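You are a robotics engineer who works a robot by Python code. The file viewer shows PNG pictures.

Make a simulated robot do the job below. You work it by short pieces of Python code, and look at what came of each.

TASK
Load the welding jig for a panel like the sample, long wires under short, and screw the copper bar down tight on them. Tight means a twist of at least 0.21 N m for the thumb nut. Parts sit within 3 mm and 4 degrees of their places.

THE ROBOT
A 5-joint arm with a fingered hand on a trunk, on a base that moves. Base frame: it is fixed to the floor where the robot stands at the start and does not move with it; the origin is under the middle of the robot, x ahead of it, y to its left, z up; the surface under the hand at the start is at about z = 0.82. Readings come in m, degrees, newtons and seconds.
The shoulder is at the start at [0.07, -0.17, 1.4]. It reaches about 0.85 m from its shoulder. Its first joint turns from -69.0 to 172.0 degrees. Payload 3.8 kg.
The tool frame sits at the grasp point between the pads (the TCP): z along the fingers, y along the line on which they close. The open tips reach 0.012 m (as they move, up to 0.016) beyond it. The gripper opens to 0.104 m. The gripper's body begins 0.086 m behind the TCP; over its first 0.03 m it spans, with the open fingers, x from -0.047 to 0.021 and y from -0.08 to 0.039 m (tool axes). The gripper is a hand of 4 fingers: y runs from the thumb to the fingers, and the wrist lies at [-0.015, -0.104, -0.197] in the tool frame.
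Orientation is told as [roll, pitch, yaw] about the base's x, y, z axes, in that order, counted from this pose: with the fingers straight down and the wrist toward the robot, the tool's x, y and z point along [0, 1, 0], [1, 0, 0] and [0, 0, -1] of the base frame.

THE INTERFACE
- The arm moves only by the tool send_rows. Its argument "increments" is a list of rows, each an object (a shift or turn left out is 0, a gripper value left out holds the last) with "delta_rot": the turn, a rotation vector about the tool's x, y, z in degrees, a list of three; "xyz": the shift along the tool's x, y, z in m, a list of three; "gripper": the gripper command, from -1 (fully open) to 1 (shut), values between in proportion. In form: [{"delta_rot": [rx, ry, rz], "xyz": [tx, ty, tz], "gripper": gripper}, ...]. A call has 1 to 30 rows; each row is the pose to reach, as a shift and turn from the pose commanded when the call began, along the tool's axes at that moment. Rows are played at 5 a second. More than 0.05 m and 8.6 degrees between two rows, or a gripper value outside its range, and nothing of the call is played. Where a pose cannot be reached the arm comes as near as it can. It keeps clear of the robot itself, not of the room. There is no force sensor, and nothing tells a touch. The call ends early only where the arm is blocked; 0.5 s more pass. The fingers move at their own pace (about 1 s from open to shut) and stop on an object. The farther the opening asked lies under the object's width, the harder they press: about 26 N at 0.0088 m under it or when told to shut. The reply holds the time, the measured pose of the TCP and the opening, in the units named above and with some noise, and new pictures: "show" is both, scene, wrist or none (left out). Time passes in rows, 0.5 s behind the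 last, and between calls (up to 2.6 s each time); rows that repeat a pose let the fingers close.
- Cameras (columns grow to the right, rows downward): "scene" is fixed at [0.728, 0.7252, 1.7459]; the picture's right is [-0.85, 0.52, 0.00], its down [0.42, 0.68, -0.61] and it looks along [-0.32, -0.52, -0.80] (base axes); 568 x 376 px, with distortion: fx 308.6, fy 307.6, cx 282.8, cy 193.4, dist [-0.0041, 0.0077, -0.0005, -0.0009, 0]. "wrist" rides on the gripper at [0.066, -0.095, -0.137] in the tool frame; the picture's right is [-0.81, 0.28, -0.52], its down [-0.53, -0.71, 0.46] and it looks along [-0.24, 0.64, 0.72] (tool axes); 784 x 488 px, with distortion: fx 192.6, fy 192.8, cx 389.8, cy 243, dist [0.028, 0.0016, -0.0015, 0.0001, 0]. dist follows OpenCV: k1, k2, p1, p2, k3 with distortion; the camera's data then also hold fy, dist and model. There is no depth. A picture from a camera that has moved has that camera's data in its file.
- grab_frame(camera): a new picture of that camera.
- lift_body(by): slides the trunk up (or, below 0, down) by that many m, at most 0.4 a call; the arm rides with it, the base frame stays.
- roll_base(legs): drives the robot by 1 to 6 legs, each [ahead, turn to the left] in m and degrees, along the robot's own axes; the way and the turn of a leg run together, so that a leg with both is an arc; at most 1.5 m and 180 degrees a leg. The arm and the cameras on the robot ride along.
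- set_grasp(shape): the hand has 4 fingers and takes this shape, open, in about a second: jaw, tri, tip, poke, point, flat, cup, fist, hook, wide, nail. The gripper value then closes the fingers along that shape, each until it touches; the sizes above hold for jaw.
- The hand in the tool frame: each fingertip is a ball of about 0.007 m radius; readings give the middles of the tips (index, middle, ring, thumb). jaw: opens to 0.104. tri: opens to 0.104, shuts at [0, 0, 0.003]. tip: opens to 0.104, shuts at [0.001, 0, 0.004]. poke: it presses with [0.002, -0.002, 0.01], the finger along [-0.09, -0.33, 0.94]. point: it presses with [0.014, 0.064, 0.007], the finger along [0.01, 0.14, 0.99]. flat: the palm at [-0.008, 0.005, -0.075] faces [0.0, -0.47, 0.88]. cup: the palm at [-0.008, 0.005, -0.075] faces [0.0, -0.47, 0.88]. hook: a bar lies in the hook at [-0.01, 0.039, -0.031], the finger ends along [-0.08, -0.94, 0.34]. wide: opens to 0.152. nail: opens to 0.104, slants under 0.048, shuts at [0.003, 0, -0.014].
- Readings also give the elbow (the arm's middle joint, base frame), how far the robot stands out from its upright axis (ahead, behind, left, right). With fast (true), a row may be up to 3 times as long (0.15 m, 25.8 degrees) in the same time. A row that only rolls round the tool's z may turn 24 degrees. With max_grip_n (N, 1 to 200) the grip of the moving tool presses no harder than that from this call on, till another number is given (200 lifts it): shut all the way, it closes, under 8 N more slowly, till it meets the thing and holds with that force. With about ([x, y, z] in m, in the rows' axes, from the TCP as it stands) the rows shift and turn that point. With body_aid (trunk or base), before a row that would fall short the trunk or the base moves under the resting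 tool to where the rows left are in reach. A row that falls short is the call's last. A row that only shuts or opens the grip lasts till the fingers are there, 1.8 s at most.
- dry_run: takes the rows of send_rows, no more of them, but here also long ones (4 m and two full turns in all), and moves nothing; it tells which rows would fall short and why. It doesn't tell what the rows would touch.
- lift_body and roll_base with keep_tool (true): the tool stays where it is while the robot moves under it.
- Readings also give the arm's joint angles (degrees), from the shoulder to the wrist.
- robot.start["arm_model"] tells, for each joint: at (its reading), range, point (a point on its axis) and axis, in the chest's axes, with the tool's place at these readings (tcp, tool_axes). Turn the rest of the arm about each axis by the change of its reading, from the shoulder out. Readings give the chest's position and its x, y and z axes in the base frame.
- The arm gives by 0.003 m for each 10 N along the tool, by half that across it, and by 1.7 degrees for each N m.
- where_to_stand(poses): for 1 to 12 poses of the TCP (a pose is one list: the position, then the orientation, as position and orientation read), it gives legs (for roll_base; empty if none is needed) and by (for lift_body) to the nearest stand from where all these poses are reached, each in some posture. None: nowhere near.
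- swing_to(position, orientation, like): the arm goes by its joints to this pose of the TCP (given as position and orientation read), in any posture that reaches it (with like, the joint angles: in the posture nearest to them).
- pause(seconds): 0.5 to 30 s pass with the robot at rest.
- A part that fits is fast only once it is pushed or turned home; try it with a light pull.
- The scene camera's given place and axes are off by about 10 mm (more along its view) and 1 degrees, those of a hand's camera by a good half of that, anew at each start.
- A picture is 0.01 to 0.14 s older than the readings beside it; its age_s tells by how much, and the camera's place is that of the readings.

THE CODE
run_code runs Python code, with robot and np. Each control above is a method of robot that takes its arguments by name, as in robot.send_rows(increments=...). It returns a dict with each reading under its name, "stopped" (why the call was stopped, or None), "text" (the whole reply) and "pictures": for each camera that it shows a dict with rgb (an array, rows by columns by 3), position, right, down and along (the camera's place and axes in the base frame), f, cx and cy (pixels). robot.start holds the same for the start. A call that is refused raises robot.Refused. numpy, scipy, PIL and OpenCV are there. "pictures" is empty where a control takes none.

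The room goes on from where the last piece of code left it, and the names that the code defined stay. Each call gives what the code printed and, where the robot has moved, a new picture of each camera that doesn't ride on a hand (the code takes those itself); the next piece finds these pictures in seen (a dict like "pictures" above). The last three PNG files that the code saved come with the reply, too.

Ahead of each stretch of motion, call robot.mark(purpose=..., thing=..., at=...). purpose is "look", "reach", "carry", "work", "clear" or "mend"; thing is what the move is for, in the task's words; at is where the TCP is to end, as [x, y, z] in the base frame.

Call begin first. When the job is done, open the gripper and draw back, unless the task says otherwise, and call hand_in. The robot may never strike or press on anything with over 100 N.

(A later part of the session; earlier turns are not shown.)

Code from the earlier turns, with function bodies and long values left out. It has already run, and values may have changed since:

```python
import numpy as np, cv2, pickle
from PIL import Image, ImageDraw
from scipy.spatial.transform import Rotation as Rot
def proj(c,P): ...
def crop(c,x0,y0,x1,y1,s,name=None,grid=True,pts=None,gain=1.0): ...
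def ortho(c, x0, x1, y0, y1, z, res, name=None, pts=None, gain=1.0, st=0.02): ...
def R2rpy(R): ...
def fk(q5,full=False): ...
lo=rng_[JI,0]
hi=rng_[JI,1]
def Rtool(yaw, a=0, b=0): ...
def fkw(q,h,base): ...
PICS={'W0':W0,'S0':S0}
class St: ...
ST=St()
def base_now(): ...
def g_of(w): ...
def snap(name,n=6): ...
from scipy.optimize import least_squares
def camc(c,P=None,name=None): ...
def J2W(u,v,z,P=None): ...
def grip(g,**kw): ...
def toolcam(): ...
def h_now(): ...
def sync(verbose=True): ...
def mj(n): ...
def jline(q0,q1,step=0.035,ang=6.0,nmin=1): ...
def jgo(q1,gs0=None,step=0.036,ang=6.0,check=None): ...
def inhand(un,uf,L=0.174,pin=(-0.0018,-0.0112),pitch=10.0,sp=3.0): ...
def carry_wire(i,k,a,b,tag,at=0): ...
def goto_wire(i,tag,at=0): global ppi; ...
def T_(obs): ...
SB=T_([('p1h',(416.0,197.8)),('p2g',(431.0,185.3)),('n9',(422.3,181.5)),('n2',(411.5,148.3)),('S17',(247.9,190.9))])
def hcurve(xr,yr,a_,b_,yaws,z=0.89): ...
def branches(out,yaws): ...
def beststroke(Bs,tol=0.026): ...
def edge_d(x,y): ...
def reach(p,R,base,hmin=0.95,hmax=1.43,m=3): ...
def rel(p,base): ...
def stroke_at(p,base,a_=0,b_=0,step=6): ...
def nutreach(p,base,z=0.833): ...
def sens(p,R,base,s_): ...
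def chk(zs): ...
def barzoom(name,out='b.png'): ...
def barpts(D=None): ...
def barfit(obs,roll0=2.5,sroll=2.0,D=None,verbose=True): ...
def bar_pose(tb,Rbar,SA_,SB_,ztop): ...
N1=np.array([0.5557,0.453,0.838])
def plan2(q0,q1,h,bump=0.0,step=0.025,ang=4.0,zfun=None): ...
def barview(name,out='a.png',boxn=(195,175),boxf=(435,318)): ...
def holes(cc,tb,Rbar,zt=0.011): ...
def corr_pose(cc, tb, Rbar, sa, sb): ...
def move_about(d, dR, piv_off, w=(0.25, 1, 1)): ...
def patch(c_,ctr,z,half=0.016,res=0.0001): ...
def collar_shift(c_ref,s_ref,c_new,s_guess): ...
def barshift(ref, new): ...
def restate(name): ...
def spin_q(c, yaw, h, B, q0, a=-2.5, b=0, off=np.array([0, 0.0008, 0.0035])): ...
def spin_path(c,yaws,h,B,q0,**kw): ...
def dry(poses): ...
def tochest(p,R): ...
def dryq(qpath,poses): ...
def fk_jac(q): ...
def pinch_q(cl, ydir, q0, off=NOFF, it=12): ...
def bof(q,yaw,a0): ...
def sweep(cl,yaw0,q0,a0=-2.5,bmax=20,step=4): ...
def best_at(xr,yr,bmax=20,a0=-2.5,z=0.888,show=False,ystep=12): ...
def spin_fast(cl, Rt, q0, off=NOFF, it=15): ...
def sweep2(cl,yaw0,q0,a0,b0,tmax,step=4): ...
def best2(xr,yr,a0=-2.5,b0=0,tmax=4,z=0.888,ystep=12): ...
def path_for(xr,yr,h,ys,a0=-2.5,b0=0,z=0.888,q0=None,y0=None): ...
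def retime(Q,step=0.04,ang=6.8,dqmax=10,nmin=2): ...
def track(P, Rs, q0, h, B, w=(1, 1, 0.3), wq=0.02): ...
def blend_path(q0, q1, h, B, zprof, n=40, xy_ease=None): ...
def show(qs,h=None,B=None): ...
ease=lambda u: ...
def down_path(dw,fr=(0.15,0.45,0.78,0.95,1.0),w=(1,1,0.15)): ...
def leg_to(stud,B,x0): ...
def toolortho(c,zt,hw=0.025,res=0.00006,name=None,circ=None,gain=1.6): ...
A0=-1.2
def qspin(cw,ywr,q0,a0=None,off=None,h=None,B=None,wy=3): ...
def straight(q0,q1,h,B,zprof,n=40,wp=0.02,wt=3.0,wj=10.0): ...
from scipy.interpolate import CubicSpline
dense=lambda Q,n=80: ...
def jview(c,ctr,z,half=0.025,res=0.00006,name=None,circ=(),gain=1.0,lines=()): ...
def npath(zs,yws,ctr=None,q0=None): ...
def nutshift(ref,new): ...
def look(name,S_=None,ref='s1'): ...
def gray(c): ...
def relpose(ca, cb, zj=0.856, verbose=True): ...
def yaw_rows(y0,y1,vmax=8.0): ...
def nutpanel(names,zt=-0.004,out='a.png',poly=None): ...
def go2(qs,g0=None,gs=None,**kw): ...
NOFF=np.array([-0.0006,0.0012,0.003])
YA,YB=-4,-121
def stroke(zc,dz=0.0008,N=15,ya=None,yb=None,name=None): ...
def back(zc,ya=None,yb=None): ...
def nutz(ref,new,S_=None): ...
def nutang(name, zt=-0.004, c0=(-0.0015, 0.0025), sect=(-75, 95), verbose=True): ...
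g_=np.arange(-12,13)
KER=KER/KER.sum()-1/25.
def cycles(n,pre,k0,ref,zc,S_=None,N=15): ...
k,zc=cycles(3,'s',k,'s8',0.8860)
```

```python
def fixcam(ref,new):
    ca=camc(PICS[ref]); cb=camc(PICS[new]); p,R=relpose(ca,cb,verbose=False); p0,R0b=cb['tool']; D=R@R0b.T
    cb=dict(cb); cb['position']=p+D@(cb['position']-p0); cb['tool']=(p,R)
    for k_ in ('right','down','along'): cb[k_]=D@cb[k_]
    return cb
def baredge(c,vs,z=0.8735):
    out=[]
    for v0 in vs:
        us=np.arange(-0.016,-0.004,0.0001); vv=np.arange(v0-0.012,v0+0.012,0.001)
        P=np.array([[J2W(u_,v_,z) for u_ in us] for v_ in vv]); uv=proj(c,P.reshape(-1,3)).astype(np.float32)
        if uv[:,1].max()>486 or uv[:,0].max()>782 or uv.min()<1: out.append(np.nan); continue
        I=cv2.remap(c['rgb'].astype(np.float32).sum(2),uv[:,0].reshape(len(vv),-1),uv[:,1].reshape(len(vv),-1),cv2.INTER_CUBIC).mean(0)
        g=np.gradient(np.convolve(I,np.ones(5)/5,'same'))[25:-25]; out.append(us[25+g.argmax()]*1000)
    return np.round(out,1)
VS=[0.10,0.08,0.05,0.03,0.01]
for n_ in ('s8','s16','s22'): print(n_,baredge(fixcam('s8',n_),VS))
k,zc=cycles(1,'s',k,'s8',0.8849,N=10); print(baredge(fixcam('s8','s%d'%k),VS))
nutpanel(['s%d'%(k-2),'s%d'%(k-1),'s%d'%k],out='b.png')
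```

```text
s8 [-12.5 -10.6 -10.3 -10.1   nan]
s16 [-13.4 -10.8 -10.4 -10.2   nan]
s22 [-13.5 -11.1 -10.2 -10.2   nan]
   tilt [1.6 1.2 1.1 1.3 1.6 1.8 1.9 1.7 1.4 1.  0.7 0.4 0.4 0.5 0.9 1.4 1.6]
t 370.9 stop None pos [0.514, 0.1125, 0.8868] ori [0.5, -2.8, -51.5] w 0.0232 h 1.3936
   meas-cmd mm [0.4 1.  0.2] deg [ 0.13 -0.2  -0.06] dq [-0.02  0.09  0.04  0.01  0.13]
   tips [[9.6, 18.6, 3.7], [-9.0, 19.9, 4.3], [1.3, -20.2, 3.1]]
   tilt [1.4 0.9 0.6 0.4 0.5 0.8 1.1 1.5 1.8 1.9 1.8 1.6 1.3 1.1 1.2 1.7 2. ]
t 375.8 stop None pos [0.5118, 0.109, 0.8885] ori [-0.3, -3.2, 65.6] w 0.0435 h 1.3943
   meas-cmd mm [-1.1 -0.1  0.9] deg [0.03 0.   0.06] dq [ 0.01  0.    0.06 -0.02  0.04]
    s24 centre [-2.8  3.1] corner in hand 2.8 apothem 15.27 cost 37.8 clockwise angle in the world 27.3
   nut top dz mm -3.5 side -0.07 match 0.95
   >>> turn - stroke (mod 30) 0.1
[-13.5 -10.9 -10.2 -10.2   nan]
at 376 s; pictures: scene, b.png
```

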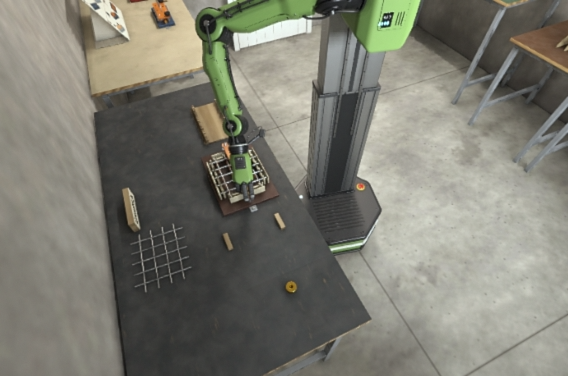

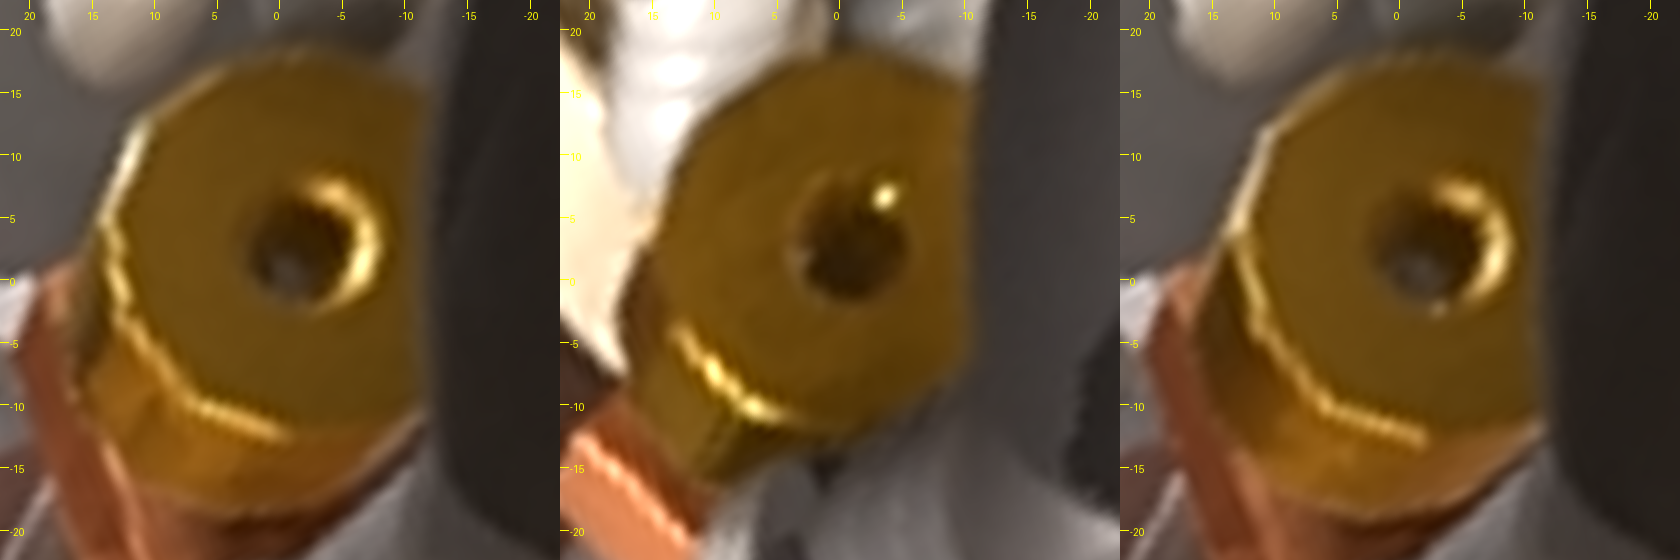

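```python
k,zc=cycles(1,'s',k,'s8',0.8846,N=10); print(baredge(fixcam('s8','s%d'%k),VS))
nutpanel(['s%d'%(k-2),'s%d'%(k-1),'s%d'%k],out='b.png')
```

```text
tilt [1.7 1.3 1.2 1.4 1.6 1.8 1.8 1.7 1.4 1.  0.7 0.4 0.4 0.5 0.9 1.4 1.6]
t 380.6 stop None pos [0.5148, 0.1121, 0.8871] ori [0.3, -2.7, -51.5] w 0.0256 h 1.3943
   meas-cmd mm [1.2 0.6 0.7] deg [ 0.07  0.01 -0.07] dq [ 0.27  0.01 -0.2  -0.06 -0.07]
   tips [[9.1, 18.9, 3.9], [-9.6, 20.2, 3.1], [-0.3, -19.4, 3.5]]
   tilt [1.4 0.9 0.5 0.4 0.5 0.7 1.1 1.4 1.7 1.9 1.8 1.6 1.3 1.1 1.3 1.8 2.1]
t 385.4 stop None pos [0.5135, 0.109, 0.8866] ori [-0.2, -3.0, 65.4] w 0.0424 h 1.3918
   meas-cmd mm [ 0.7 -0.1 -0.6] deg [-0.16  0.22 -0.13] dq [-0.37  0.66 -0.08  0.24  0.81]
    s26 centre [-1.1  3.7] corner in hand 29.1 apothem 14.91 cost 38.7 clockwise angle in the world 23.7
   nut top dz mm -3.5 side -0.07 match 0.94
   >>> turn - stroke (mod 30) -0.6
[-13.5 -10.8  -9.9  -9.9   nan]
at 385 s; pictures: scene, b.png
```

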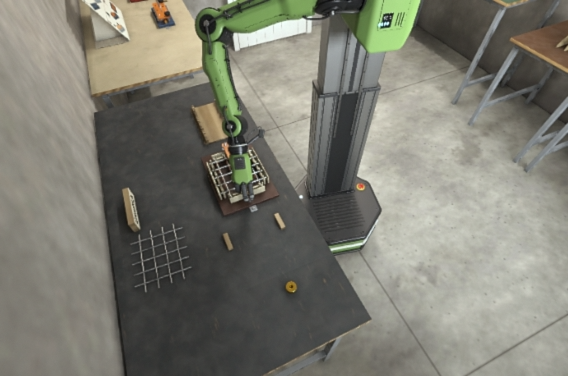

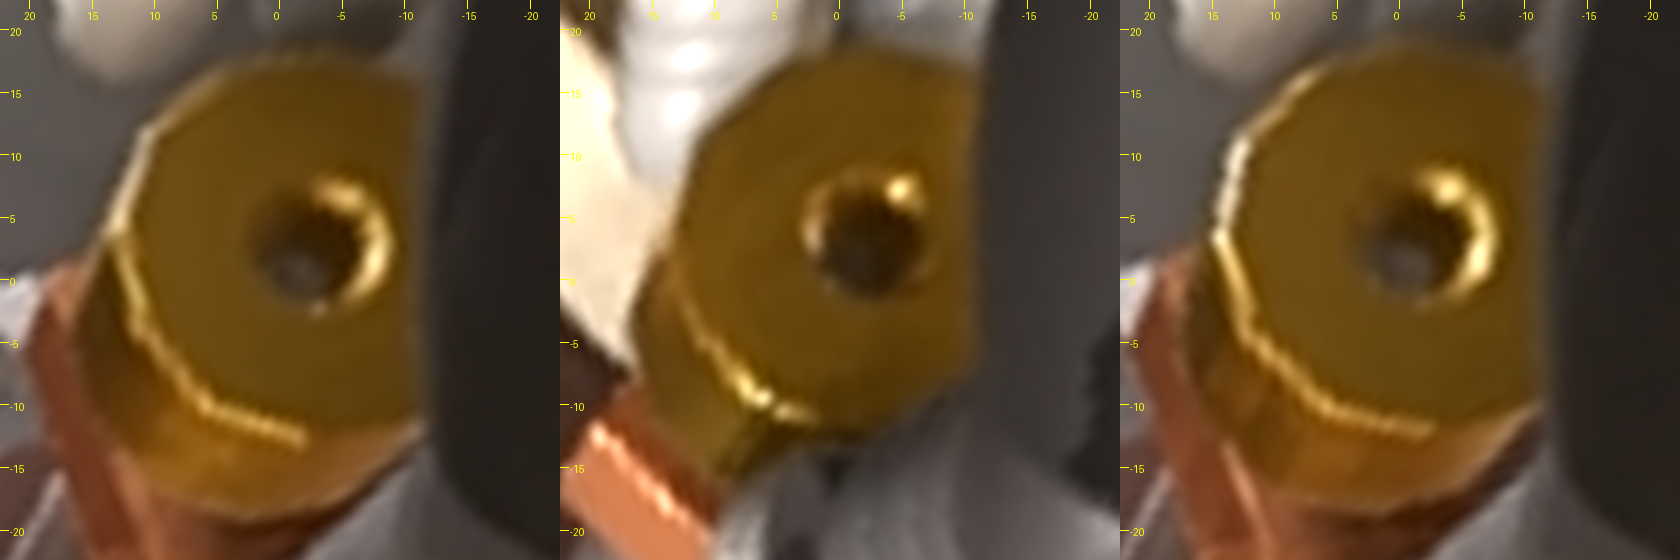

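```python
k,zc=cycles(1,'s',k,'s8',0.8845,N=10); print(baredge(fixcam('s8','s%d'%k),VS))
nutpanel(['s%d'%(k-2),'s%d'%(k-1),'s%d'%k],out='b.png')
```

```text
tilt [1.7 1.3 1.2 1.4 1.6 1.8 1.8 1.7 1.4 1.  0.7 0.4 0.4 0.5 0.9 1.4 1.6]
t 390.1 stop None pos [0.5146, 0.1116, 0.8862] ori [0.4, -2.8, -51.3] w 0.0233 h 1.3939
   meas-cmd mm [ 1.   0.1 -0. ] deg [ 0.05 -0.13  0.14] dq [-0.23  0.21  0.12  0.32  0.13]
   tips [[9.2, 19.0, 4.3], [-9.0, 20.1, 4.5], [0.8, -19.5, 3.3]]
   tilt [1.4 0.9 0.5 0.4 0.5 0.7 1.1 1.4 1.7 1.9 1.8 1.6 1.3 1.1 1.3 1.8 2.1]
t 394.9 stop None pos [0.513, 0.1098, 0.8865] ori [-0.2, -3.3, 65.7] w 0.0437 h 1.3936
   meas-cmd mm [ 0.2  0.7 -0.6] deg [0.1  0.1  0.17] dq [ 0.01  0.08 -0.05  0.22  0.03]
    s28 centre [-1.6  2.6] corner in hand 23.1 apothem 14.99 cost 37.1 clockwise angle in the world 17.4
   nut top dz mm -4.49 side -0.07 match 0.92
   >>> turn - stroke (mod 30) -3.3
[-12.2 -11.1 -10.3 -10.3   nan]
at 395 s; pictures: scene, b.png
```

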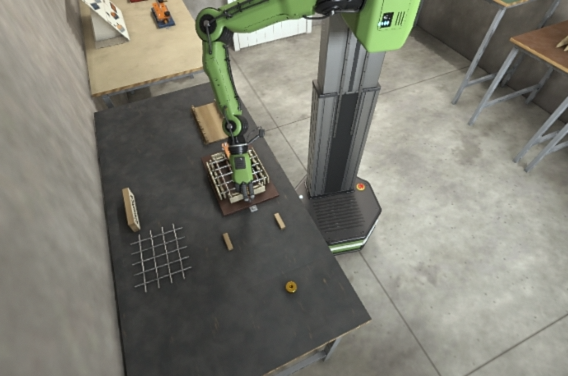

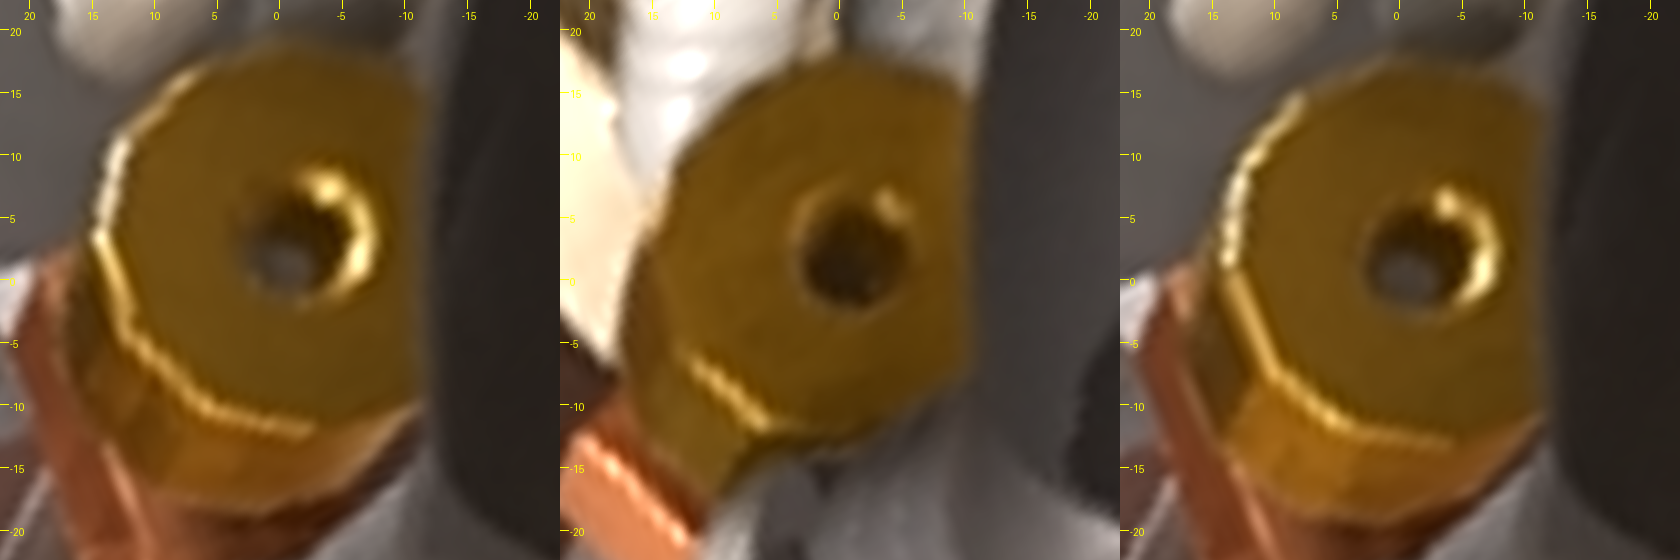

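```python
k,zc=cycles(1,'s',k,'s8',0.8843,N=10); print(baredge(fixcam('s8','s%d'%k),VS))
nutpanel(['s%d'%(k-2),'s%d'%(k-1),'s%d'%k],out='b.png')
```

```text
tilt [1.8 1.3 1.2 1.4 1.6 1.8 1.8 1.7 1.4 1.  0.7 0.4 0.3 0.5 0.9 1.3 1.6]
t 399.5 stop None pos [0.5145, 0.112, 0.8856] ori [0.3, -2.8, -51.5] w 0.024 h 1.3935
   meas-cmd mm [ 0.9  0.4 -0.4] deg [-0.01 -0.06 -0.07] dq [-0.03  0.01  0.07 -0.12  0.03]
   tips [[10.5, 19.5, 4.1], [-9.2, 21.0, 2.6], [0.6, -18.9, 3.1]]
   tilt [1.4 0.9 0.5 0.4 0.5 0.7 1.1 1.4 1.7 1.9 1.8 1.6 1.3 1.1 1.3 1.8 2.1]
t 404.2 stop None pos [0.5143, 0.1093, 0.8864] ori [-0.4, -3.4, 65.5] w 0.0422 h 1.394
   meas-cmd mm [ 1.4  0.2 -0.5] deg [ 0.08 -0.1  -0.04] dq [ 0.17 -0.13 -0.21  0.09 -0.17]
    s30 centre [-0.   2.4] corner in hand 18.5 apothem 14.64 cost 25.6 clockwise angle in the world 13.0
   nut top dz mm -4.76 side -0.11 match 0.9
   >>> turn - stroke (mod 30) -1.4
[-11.3 -10.8 -10.3 -10.2   nan]
at 404 s; pictures: scene, b.png
```

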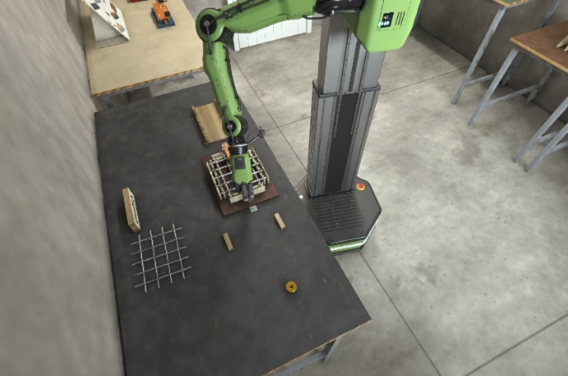

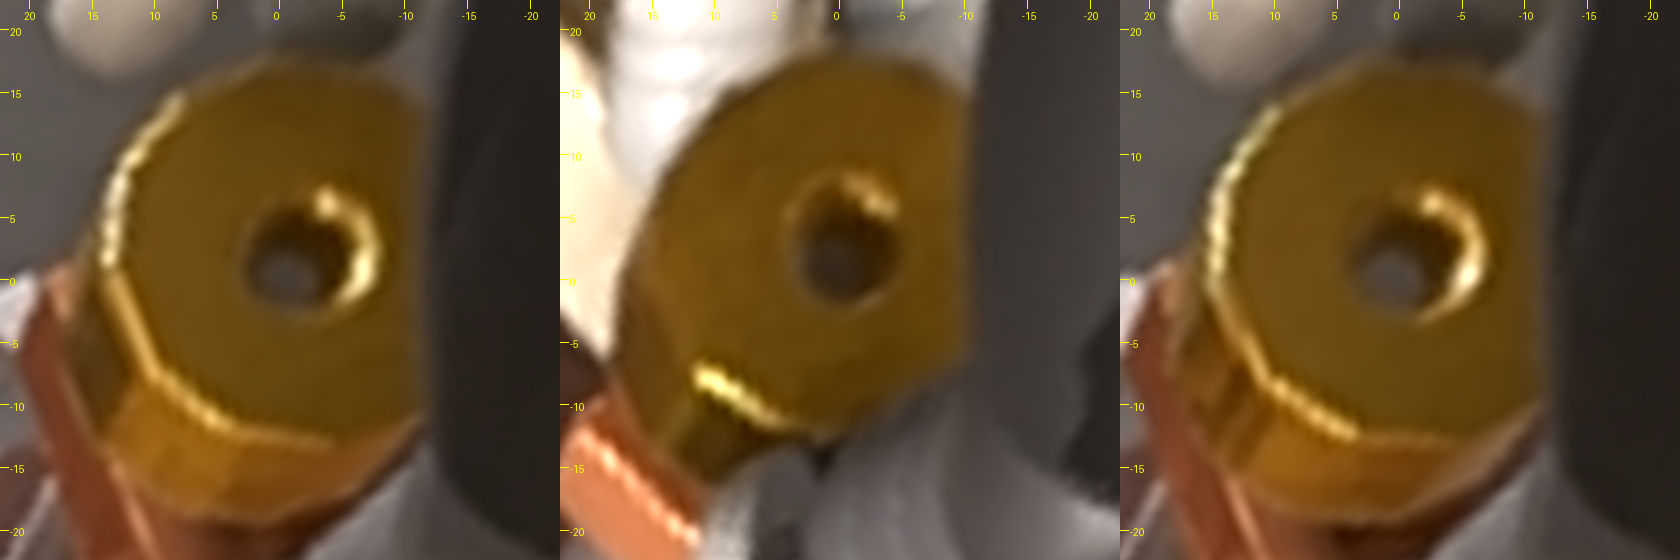

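```python
k,zc=cycles(1,'s',k,'s8',0.8846,N=10); print(baredge(fixcam('s8','s%d'%k),VS))
nutpanel(['s%d'%(k-2),'s%d'%(k-1),'s%d'%k],out='b.png')
```

```text
tilt [1.7 1.3 1.2 1.4 1.6 1.8 1.9 1.7 1.4 1.  0.7 0.4 0.4 0.5 0.9 1.4 1.6]
t 409.2 stop None pos [0.5162, 0.1118, 0.8866] ori [0.6, -2.9, -51.2] w 0.0238 h 1.3947
   meas-cmd mm [2.6 0.3 0.2] deg [ 0.11 -0.34  0.25] dq [-0.12  0.09  0.01  0.33  0.13]
   tips [[8.7, 18.2, 3.9], [-9.1, 20.0, 3.6], [-0.8, -20.3, 2.8]]
   tilt [1.4 0.9 0.6 0.4 0.5 0.8 1.1 1.5 1.7 1.9 1.8 1.6 1.3 1.1 1.3 1.7 2. ]
t 414.0 stop None pos [0.514, 0.111, 0.8868] ori [-0.5, -3.4, 65.5] w 0.0433 h 1.3957
   meas-cmd mm [ 1.2  1.9 -0.5] deg [ 0.09 -0.23 -0.05] dq [ 0.15 -0.17 -0.25  0.22 -0.22]
    s32 centre [0.2 1.7] corner in hand 8.8 apothem 14.91 cost 29.2 clockwise angle in the world 3.3
   nut top dz mm -5.04 side -0.16 match 0.9
   >>> turn - stroke (mod 30) -6.7
[-12.3 -10.6 -10.4 -10.    nan]
at 414 s; pictures: scene, b.png
```

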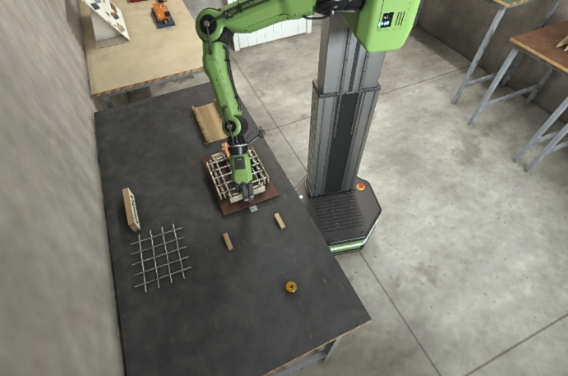

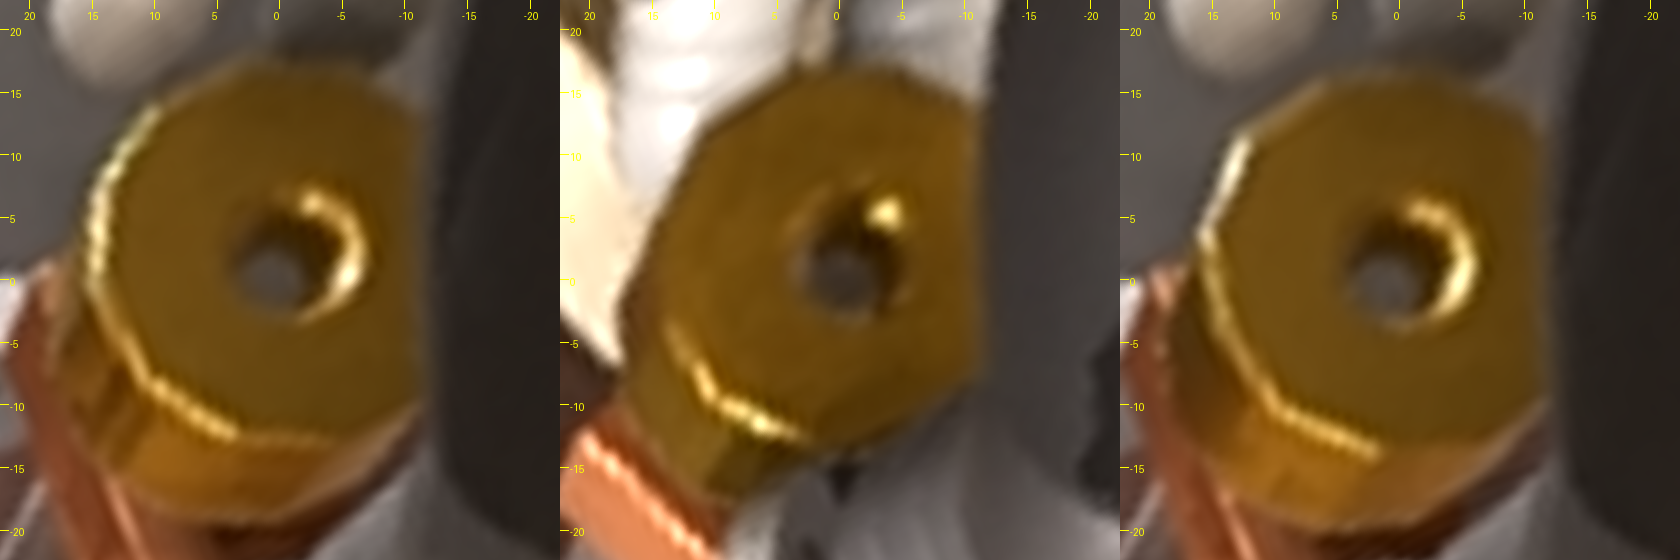

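```python
k,zc=cycles(1,'s',k,'s8',0.8844,N=10); print(baredge(fixcam('s8','s%d'%k),VS))
nutpanel(['s%d'%(k-2),'s%d'%(k-1),'s%d'%k],out='b.png')
```

```text
tilt [1.7 1.3 1.2 1.4 1.6 1.8 1.8 1.7 1.4 1.  0.7 0.4 0.4 0.5 0.9 1.4 1.6]
t 418.8 stop None pos [0.5167, 0.1143, 0.8869] ori [0.9, -2.6, -51.3] w 0.0226 h 1.3934
   meas-cmd mm [3.  2.8 0.8] deg [ 0.52 -0.39  0.16] dq [0.08 0.21 0.06 0.48 0.02]
   tips [[9.2, 16.3, 3.4], [-8.2, 21.4, 5.5], [2.4, -18.3, 3.4]]
   tilt [1.4 0.9 0.5 0.4 0.5 0.7 1.1 1.4 1.7 1.9 1.8 1.6 1.3 1.1 1.3 1.8 2.1]
t 423.6 stop None pos [0.513, 0.1087, 0.8874] ori [-0.3, -3.4, 65.5] w 0.044 h 1.394
   meas-cmd mm [ 0.2 -0.4  0.4] deg [ 0.14 -0.01 -0.03] dq [-0.02 -0.05 -0.12  0.1   0.01]
    s34 centre [-0.9  2.6] corner in hand 26.5 apothem 15.04 cost 30.9 clockwise angle in the world 21.0
   nut top dz mm -4.5 side -0.21 match 0.91
   >>> turn - stroke (mod 30) -9.3
[-13.5 -10.8  -9.9  -9.9   nan]
at 424 s; pictures: scene, b.png
```

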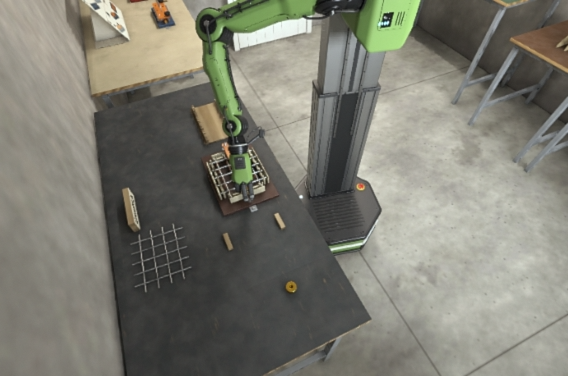

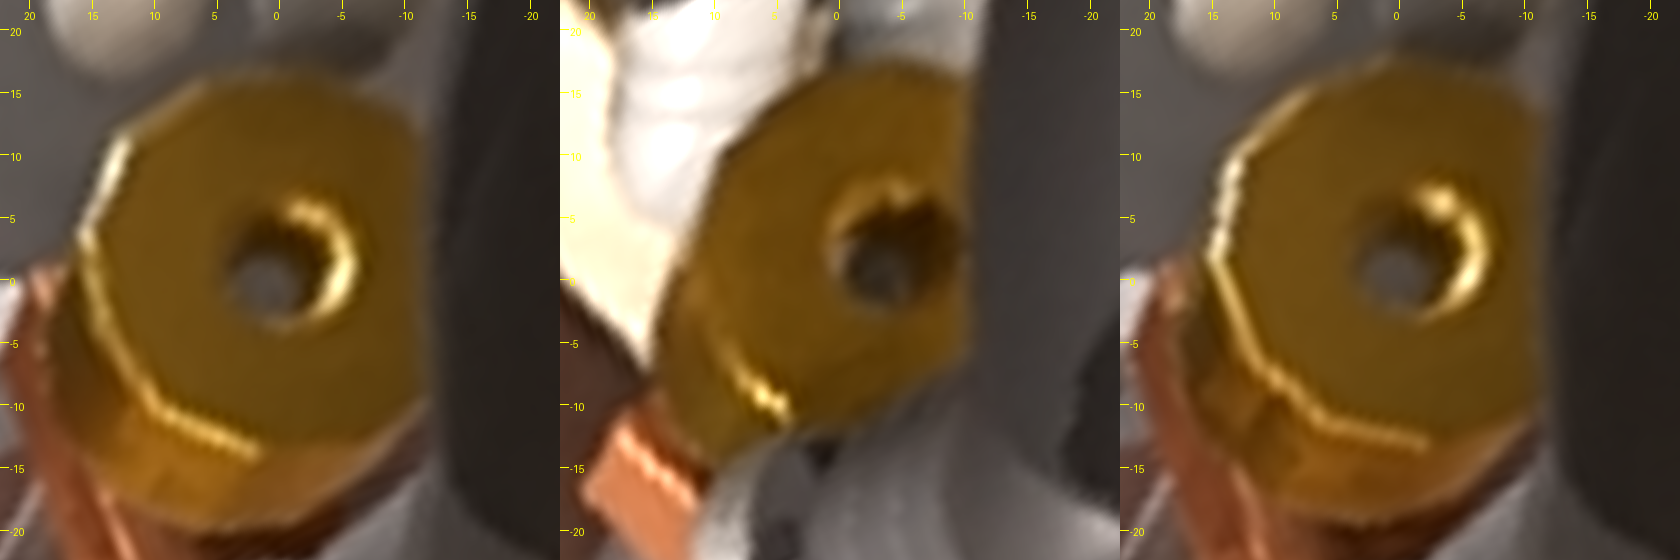

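```python
def tighten(y0,y1,zc,name,first=True,N=200):
    yw=yaw_rows(y0,y1,5.0); r=go2(npath(np.full(len(yw),zc),yw),g0=1 if first else None,max_grip_n=N)
    print('   tips',np.round(np.array(r['fingertips'])[[0,1,3]]*1000,1).tolist()); snap(name,10); return nutang(name,sect=(-55,40))
tighten(YA,YA-24,0.8845,'t1')
nutpanel(['s34','t1'],out='b.png'); print(baredge(fixcam('s8','t1'),VS+[-0.02,-0.05]))
```

```text
tilt [1.8 1.4 1.1 1.1 1.2 1.3 1.3]
t 426.1 stop None pos [0.5117, 0.111, 0.8871] ori [0.4, -2.6, 42.3] w 0.0203 h 1.3915
   meas-cmd mm [-0.9  1.3 -0.3] deg [0.23 0.08 0.75] dq [-0.12  0.3  -0.04  0.62 -0.1 ]
   tips [[8.6, 16.0, 2.7], [-8.0, 20.0, 3.9], [-5.3, -18.3, 2.4]]
    t1 centre [-3.   2.3] corner in hand 5.0 apothem 15.08 cost 21.8 clockwise angle in the world 22.7
[-11.4 -11.  -10.5 -10.2   nan   nan   nan]
at 426 s; pictures: scene, b.png
```

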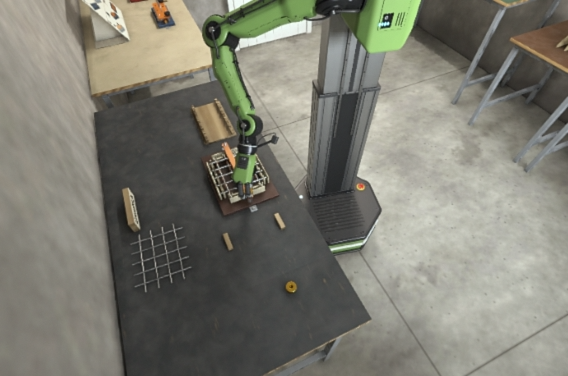

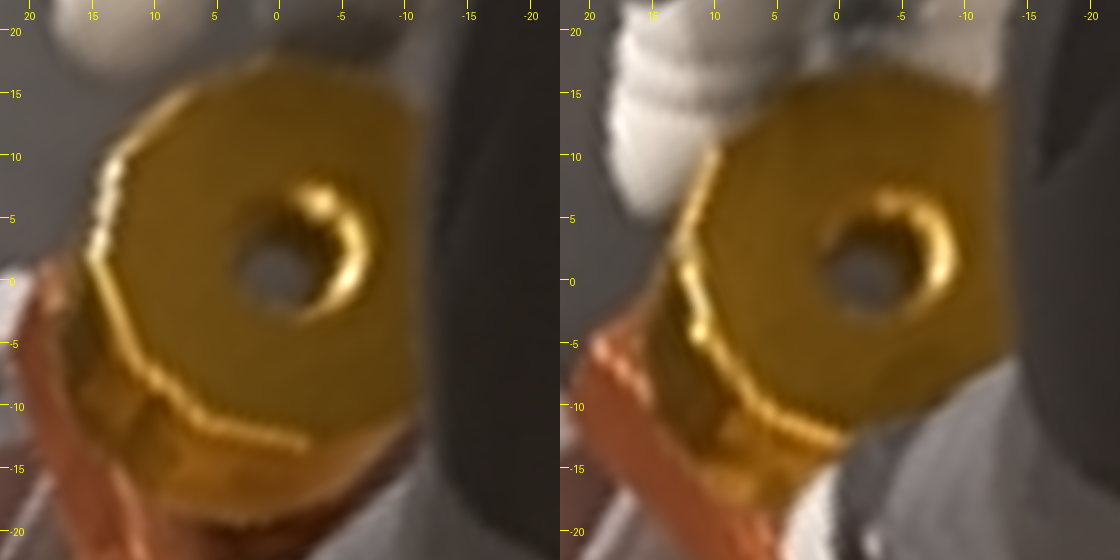

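```python
def lag(name):
    c=camc(PICS[name]); p,R=c['tool']; pc,Rc_=fkw(c['q'],c['h'],c['base']); d_=Rot.from_matrix(R@Rc_.T).as_rotvec(degrees=True); return np.round((p-pc)*1000,1),np.round(d_,2)
for n_ in ('s3','s4','s5','s28','s30','s32','s34','s29','s31','s33','t1'): print(n_,lag(n_))
tighten(YA-24,YA-34,0.8845,'t2',first=False); print(lag('t2'))
nutpanel(['t1','t2'],out='b.png')
```

```text
s3 (array([-0.1,  0.3, -0.3]), array([-0.12, -0.07,  0.09]))
s4 (array([0.3, 0.3, 0.1]), array([-0.14, -0.06, -0.14]))
s5 (array([0.4, 0.9, 0.1]), array([-0.06, -0.2 , -0.15]))
s28 (array([-0.1,  1.1, -0.6]), array([0.09, 0.13, 0.16]))
s30 (array([ 1. ,  0.6, -0.6]), array([ 0.07, -0.1 , -0.07]))
s32 (array([ 1.5,  1.6, -0.8]), array([ 0.12, -0.18, -0.05]))
s34 (array([0.1, 0.1, 0.1]), array([ 0.12, -0.03, -0.06]))
s29 (array([ 0.9,  0.8, -0.3]), array([-0.05, -0.03, -0.09]))
s31 (array([ 2.5,  0.2, -0.4]), array([ 0.15, -0.26,  0.21]))
s33 (array([3.2, 3.1, 0.4]), array([ 0.46, -0.34,  0.18]))
t1 (array([-0.9,  1.9, -0.6]), array([0.19, 0.07, 0.73]))
   tilt [1.4 1.6 1.7]
t 427.1 stop None pos [0.5124, 0.1105, 0.8868] ori [0.3, -2.9, 32.4] w 0.0206 h 1.3915
   meas-cmd mm [-0.1  0.6 -0.6] deg [0.09 0.05 0.85] dq [-0.44  0.56 -0.02  0.9   0.04]
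   tips [[10.8, 16.9, 2.9], [-7.7, 21.7, 4.4], [-4.3, -18.5, 1.3]]
    t2 centre [-1.6  3.2] corner in hand 3.3 apothem 15.12 cost 21.4 clockwise angle in the world 0.9
(array([-0.5,  1.4, -1.2]), array([0.03, 0.08, 0.86]))
at 427 s; pictures: scene, b.png
```

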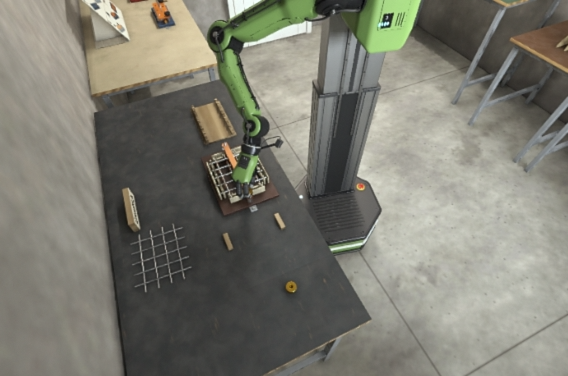

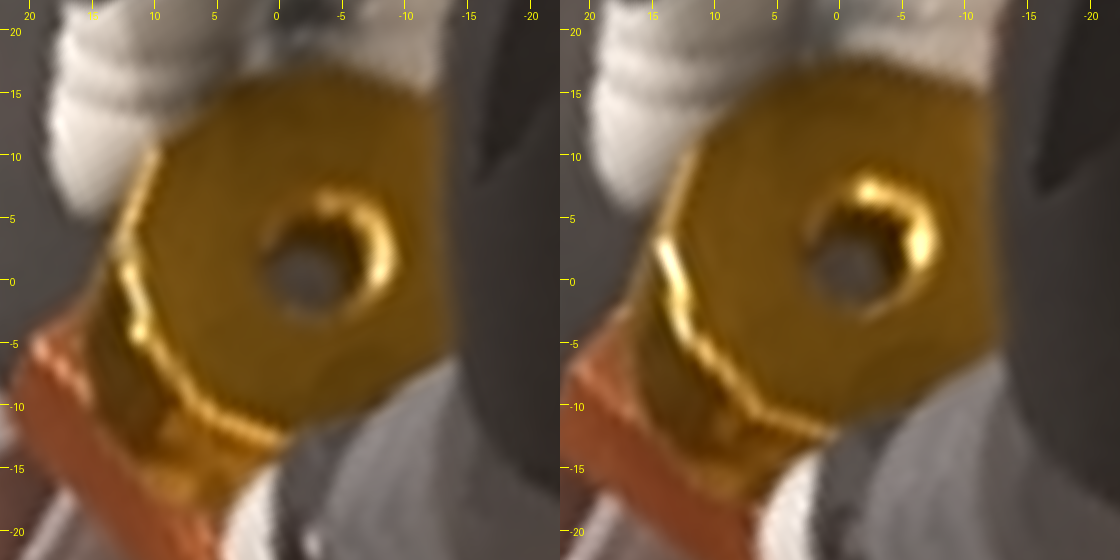

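```python
robot.mark(purpose='clear',thing='thumb nut',at=[float(SB[0]),float(SB[1]),0.92])
grip(g_of(0.05)); snap('t3',10); print(lag('t3')); nutang('t3',sect=(-70,70))
ca=camc(PICS['t2']); p,R=relpose(ca,camc(PICS['t3'])); print('spring-back',np.round((p-ca['tool'][0])*1000,1),np.round(Rot.from_matrix(R@ca['tool'][1].T).as_rotvec(degrees=True),2))
nutpanel(['t2','t3'],out='b.png'); print(baredge(fixcam('s8','t3'),VS+[-0.02,-0.05]))
crop(PICS['t3'],230,200,560,488,3.5,'a.png')
B=base_now()
for yw_,s_ in nutreach(N1,B,z=0.835): print('  ',yw_,np.round(s_,2))
```

```text
t 428.4 stop None pos [0.5123, 0.1093, 0.8871] ori [0.3, -2.9, 31.5] w 0.0502 h 1.3926
   meas-cmd mm [-0.2 -0.6 -0.3] deg [ 0.09  0.05 -0.05] dq [-0.14  0.16  0.08 -0.    0.34]
   tips [[0.0099, 0.0337, 0.0038], [-0.0078, 0.0321, 0.0039], [-0.0255, -0.0071, -0.0557], [-0.0011, -0.0333, 0.0028]]
(array([-0.2, -0.1, -0.8]), array([ 0.04,  0.07, -0.07]))
    t3 centre [0.1 4.1] corner in hand 0.7 apothem 14.76 cost 34.0 clockwise angle in the world 29.2
   n 150 picture - reading mm [-0.  -0.1 -0.8] deg [ 0.1  -0.02 -0.06] rms 0.1 -> TCP [0.5123 0.1097 0.8858]
spring-back [ 0.2 -1.6 -0.4] [ 0.11 -0.03 -0.99]
[-13.4 -11.1 -10.7 -10.5 -10.3   nan   nan]
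   30 [  52.09   24.1    82.9  -103.08   24.64    1.02]
   30 [ 38.62  22.76  78.15 -85.97  30.15   1.15]
   32 [ 35.09  21.58  71.25 -75.19  30.     1.22]
   34 [ 33.95  20.5   63.56 -65.85  28.87   1.27]
   36 [ 33.44  19.44  54.83 -56.06  27.48   1.31]
   38 [ 35.69  18.38  42.73 -45.56  25.19   1.35]
   40 [ 41.93  17.46  24.   -32.29  21.77   1.39]
at 428 s; pictures: scene, b.png, a.png
```

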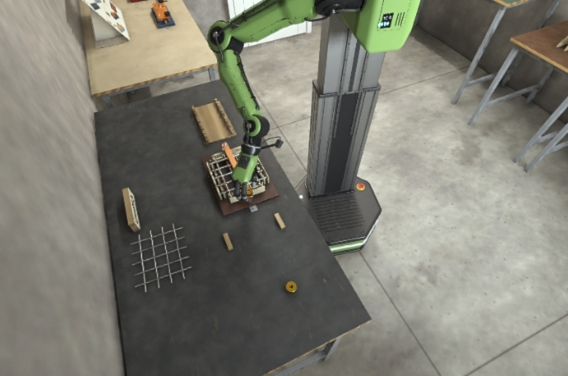

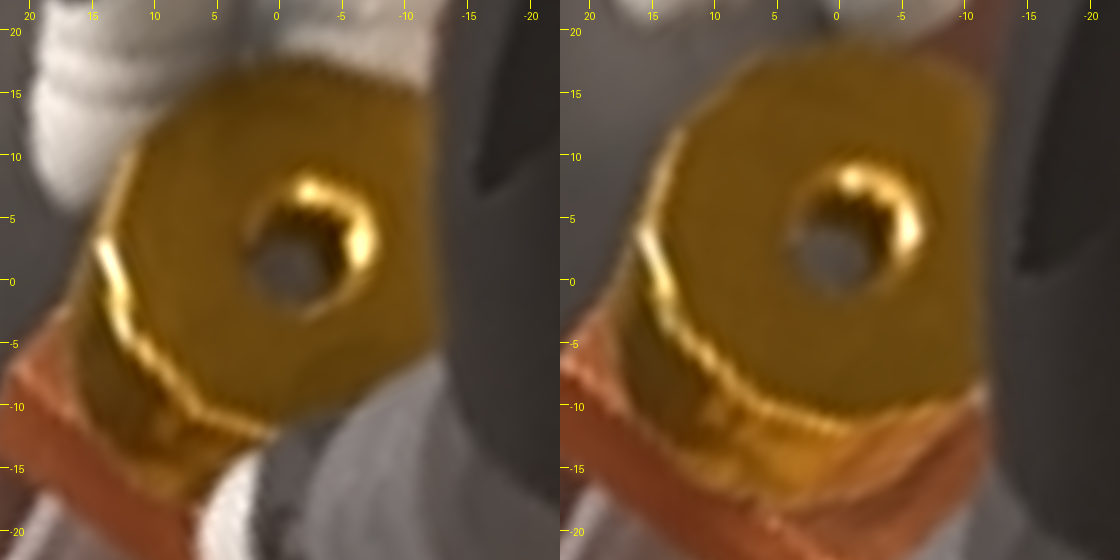

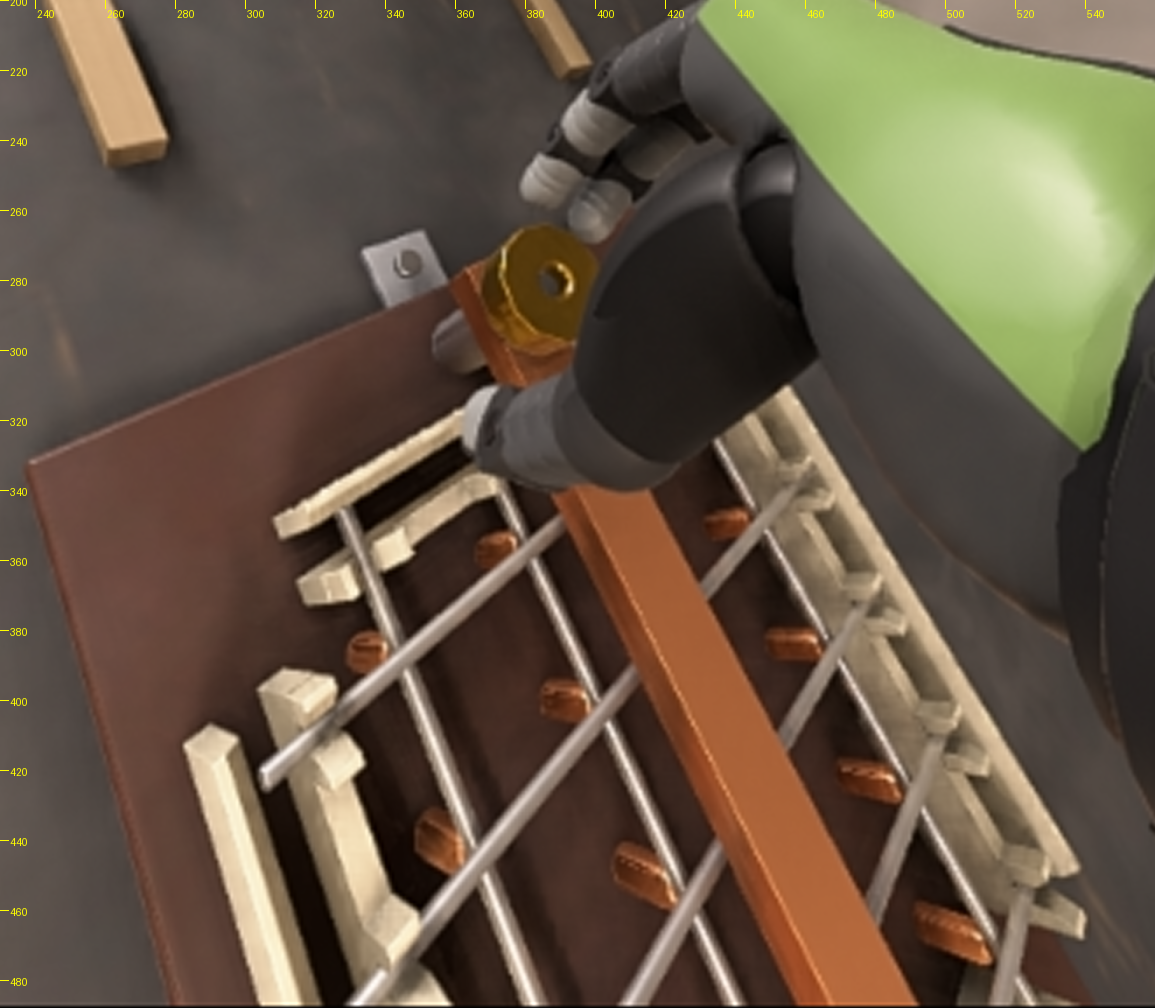

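```python
I=Image.new('RGB',(1500,500))
for i,n_ in enumerate(('n1','n2','n5')):
    I.paste(ortho(camc(PICS[n_]),N1[0]-0.025,N1[0]+0.025,N1[1]-0.025,N1[1]+0.025,0.838,0.0001,pts=[N1],st=0.01),(i*500,0))
I.save('a.png')
B=base_now(); h_=h_now()
def qnut(ctr,z,q0,yaw=40):
    Rt=Rtool(yaw,A0,0)
    def f(q):
        p,R=fkw(q,h_,B); e=Rot.from_matrix(R@Rt.T).as_rotvec(degrees=True); return np.r_[(p+R@(NOFF*[1,1,0])-np.r_[ctr[:2],z])/0.0001,e[0],e[1],e[2]*0.02]
    r=least_squares(f,q0,bounds=(lo+0.5,hi-0.5)); return r.x
for z_ in (0.87,0.852,0.835):
    q=qnut(N1,z_,np.array([41.93,17.46,24,-32.29,21.77])); show([q])
```

```text
[0.5544 0.4527 0.87  ] [-0.  -1.2 39. ] [ 33.6  18.3  44.9 -44.3  25.1]
   [0.5544 0.4527 0.852 ] [-0.  -1.2 39.9] [ 35.5  17.8  37.8 -38.9  23.8]
   [0.5544 0.4527 0.835 ] [ 0.  -1.2 40.8] [ 38.6  17.3  28.3 -32.2  22.1]
at 428 s; pictures: a.png
```

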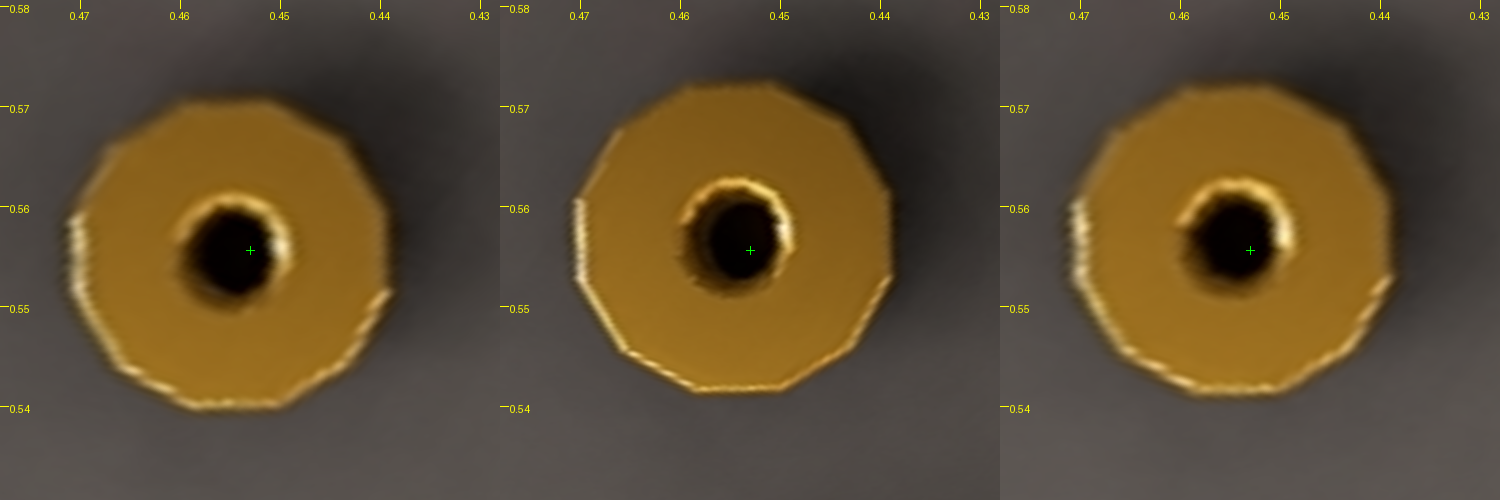

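```python
N1=np.array([0.5563,0.4546,0.838]); sync()
q1=qnut(N1,0.856,np.array([35.5,17.8,37.8,-38.9,23.8]))
p0,R0c=fkw(ST.q,h_,B)
qa=track([p0+[0,0,0.01],p0+[0,0,0.021]],[R0c]*2,ST.q,h_,B,w=(1,1,0.5),wq=0.002)
qb=qnut(N1,0.875,q1)
Qm=straight(qa[-1],qb,h_,B,lambda u,za,zb:za+(zb-za)*u**3+0.016*np.sin(np.pi*u**0.6),n=14,wt=6,wp=0.03)
from scipy.ndimage import gaussian_filter1d
def chain(Q,n=160,sig=3):
    Q=np.array(Q); F=[fk(q) for q in Q]; s=np.r_[0,np.cumsum([np.linalg.norm(a[0]-b[0])+0.1*Rot.from_matrix(a[1].T@b[1]).magnitude()+1e-6 for a,b in zip(F[:-1],F[1:])])]
    D=CubicSpline(s,Q)(np.linspace(0,s[-1],n)) if False else np.array([np.interp(np.linspace(0,s[-1],n),s,Q[:,j]) for j in range(5)]).T
    E=np.vstack([2*D[0]-D[20:0:-1],D,2*D[-1]-D[-2:-22:-1]]); return gaussian_filter1d(E,sig,axis=0)[20:-20]
qs=retime(chain(list(qa[:-1])+list(Qm)+[q1]),step=0.032,ang=5.5); show(qs)
```

```text
sync mm [-0.  -0.1  0.1] [-0.02  0.06  0.01]
   [0.5129 0.1098 0.8912] [ 0.2 -2.9 31.5] [-42.2  59.9 108.2 -45.2  88. ]
   [0.5133 0.1103 0.9004] [ 0.2 -2.9 31.5] [-43.9  62.9 109.8 -46.1  91.4]
   [0.518  0.1208 0.9115] [ 0.4 -4.1 31.2] [-43.3  64.4 110.9 -47.4  92.8]
   [0.5275 0.1416 0.9177] [ 0.9 -6.5 30.7] [-38.4  61.3 110.  -48.6  88.7]
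   [0.539  0.169  0.9221] [ 1.6 -9.1 29.6] [-31.3  56.1 107.9 -50.4  82.3]
   [0.5483 0.1975 0.9233] [  2.2 -10.7  28.3] [-23.9  50.6 105.1 -52.1  75.6]
   [0.5558 0.2265 0.9228] [  2.8 -11.5  27.3] [-16.8  45.5 101.6 -53.3  69.3]
   [0.5621 0.2558 0.9209] [  3.2 -11.6  26.8] [-10.   40.9  97.5 -54.1  63.3]
   [0.5674 0.2852 0.9179] [  3.4 -11.2  26.8] [ -3.6  36.9  92.6 -54.3  57.8]
   [0.5717 0.3147 0.9139] [  3.4 -10.4  27.4] [  2.7  33.2  87.1 -54.1  52.4]
   [0.5747 0.3442 0.9089] [ 3.2 -9.3 28.4] [  8.9  29.9  80.7 -53.4  47.1]
   [0.576  0.3735 0.9027] [ 2.7 -7.8 30. ] [ 15.1  26.8  73.4 -52.1  41.8]
   [0.5744 0.4024 0.8949] [ 2.  -6.  32.3] [ 21.4  23.9  65.  -50.2  36.4]
   [0.5681 0.4295 0.8855] [ 1.  -3.8 35.2] [ 27.6  21.1  55.7 -47.9  30.8]
   [0.5594 0.4476 0.8773] [ 0.3 -2.  37.8] [ 32.   19.1  48.3 -45.9  26.7]
   [0.5557 0.4539 0.8673] [ 0.  -1.3 39.1] [ 34.3  18.3  43.  -43.1  24.7]
   [0.5552 0.4544 0.8591] [ 0.  -1.2 39.6] [ 35.2  18.   39.8 -40.6  24.1]
   [0.555  0.4543 0.856 ] [-0.  -1.2 39.8] [ 35.5  17.9  38.5 -39.7  23.8]
at 428 s; pictures: scene
```

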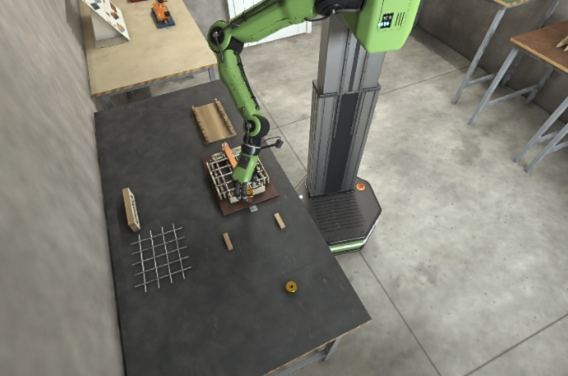

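```python
robot.mark(purpose='reach',thing='second thumb nut',at=[0.555,0.4543,0.835])
go2(qs,gs=[None,None,g_of(0.054)]+[None]*(len(qs)-3))
c=camc(snap('m1')); p,R=c['tool']; print(p,p+R@NOFF)
ortho(c,N1[0]-0.04,N1[0]+0.04,N1[1]-0.04,N1[1]+0.04,0.838,0.0001,'b.png',pts=[p+R@NOFF],st=0.01)
```

```text
t 432.5 stop None pos [0.5553, 0.4529, 0.8563] ori [-0.2, -1.2, 39.9] w 0.0531 h 1.3926
   meas-cmd mm [ 0.3 -1.4  0.3] deg [-0.15 -0.13  0.1 ] dq [-0.22  0.12  0.76 -0.62 -0.14]
[0.5551 0.4533 0.8561] [0.5565 0.4537 0.8531]
at 432 s; pictures: scene, b.png
```

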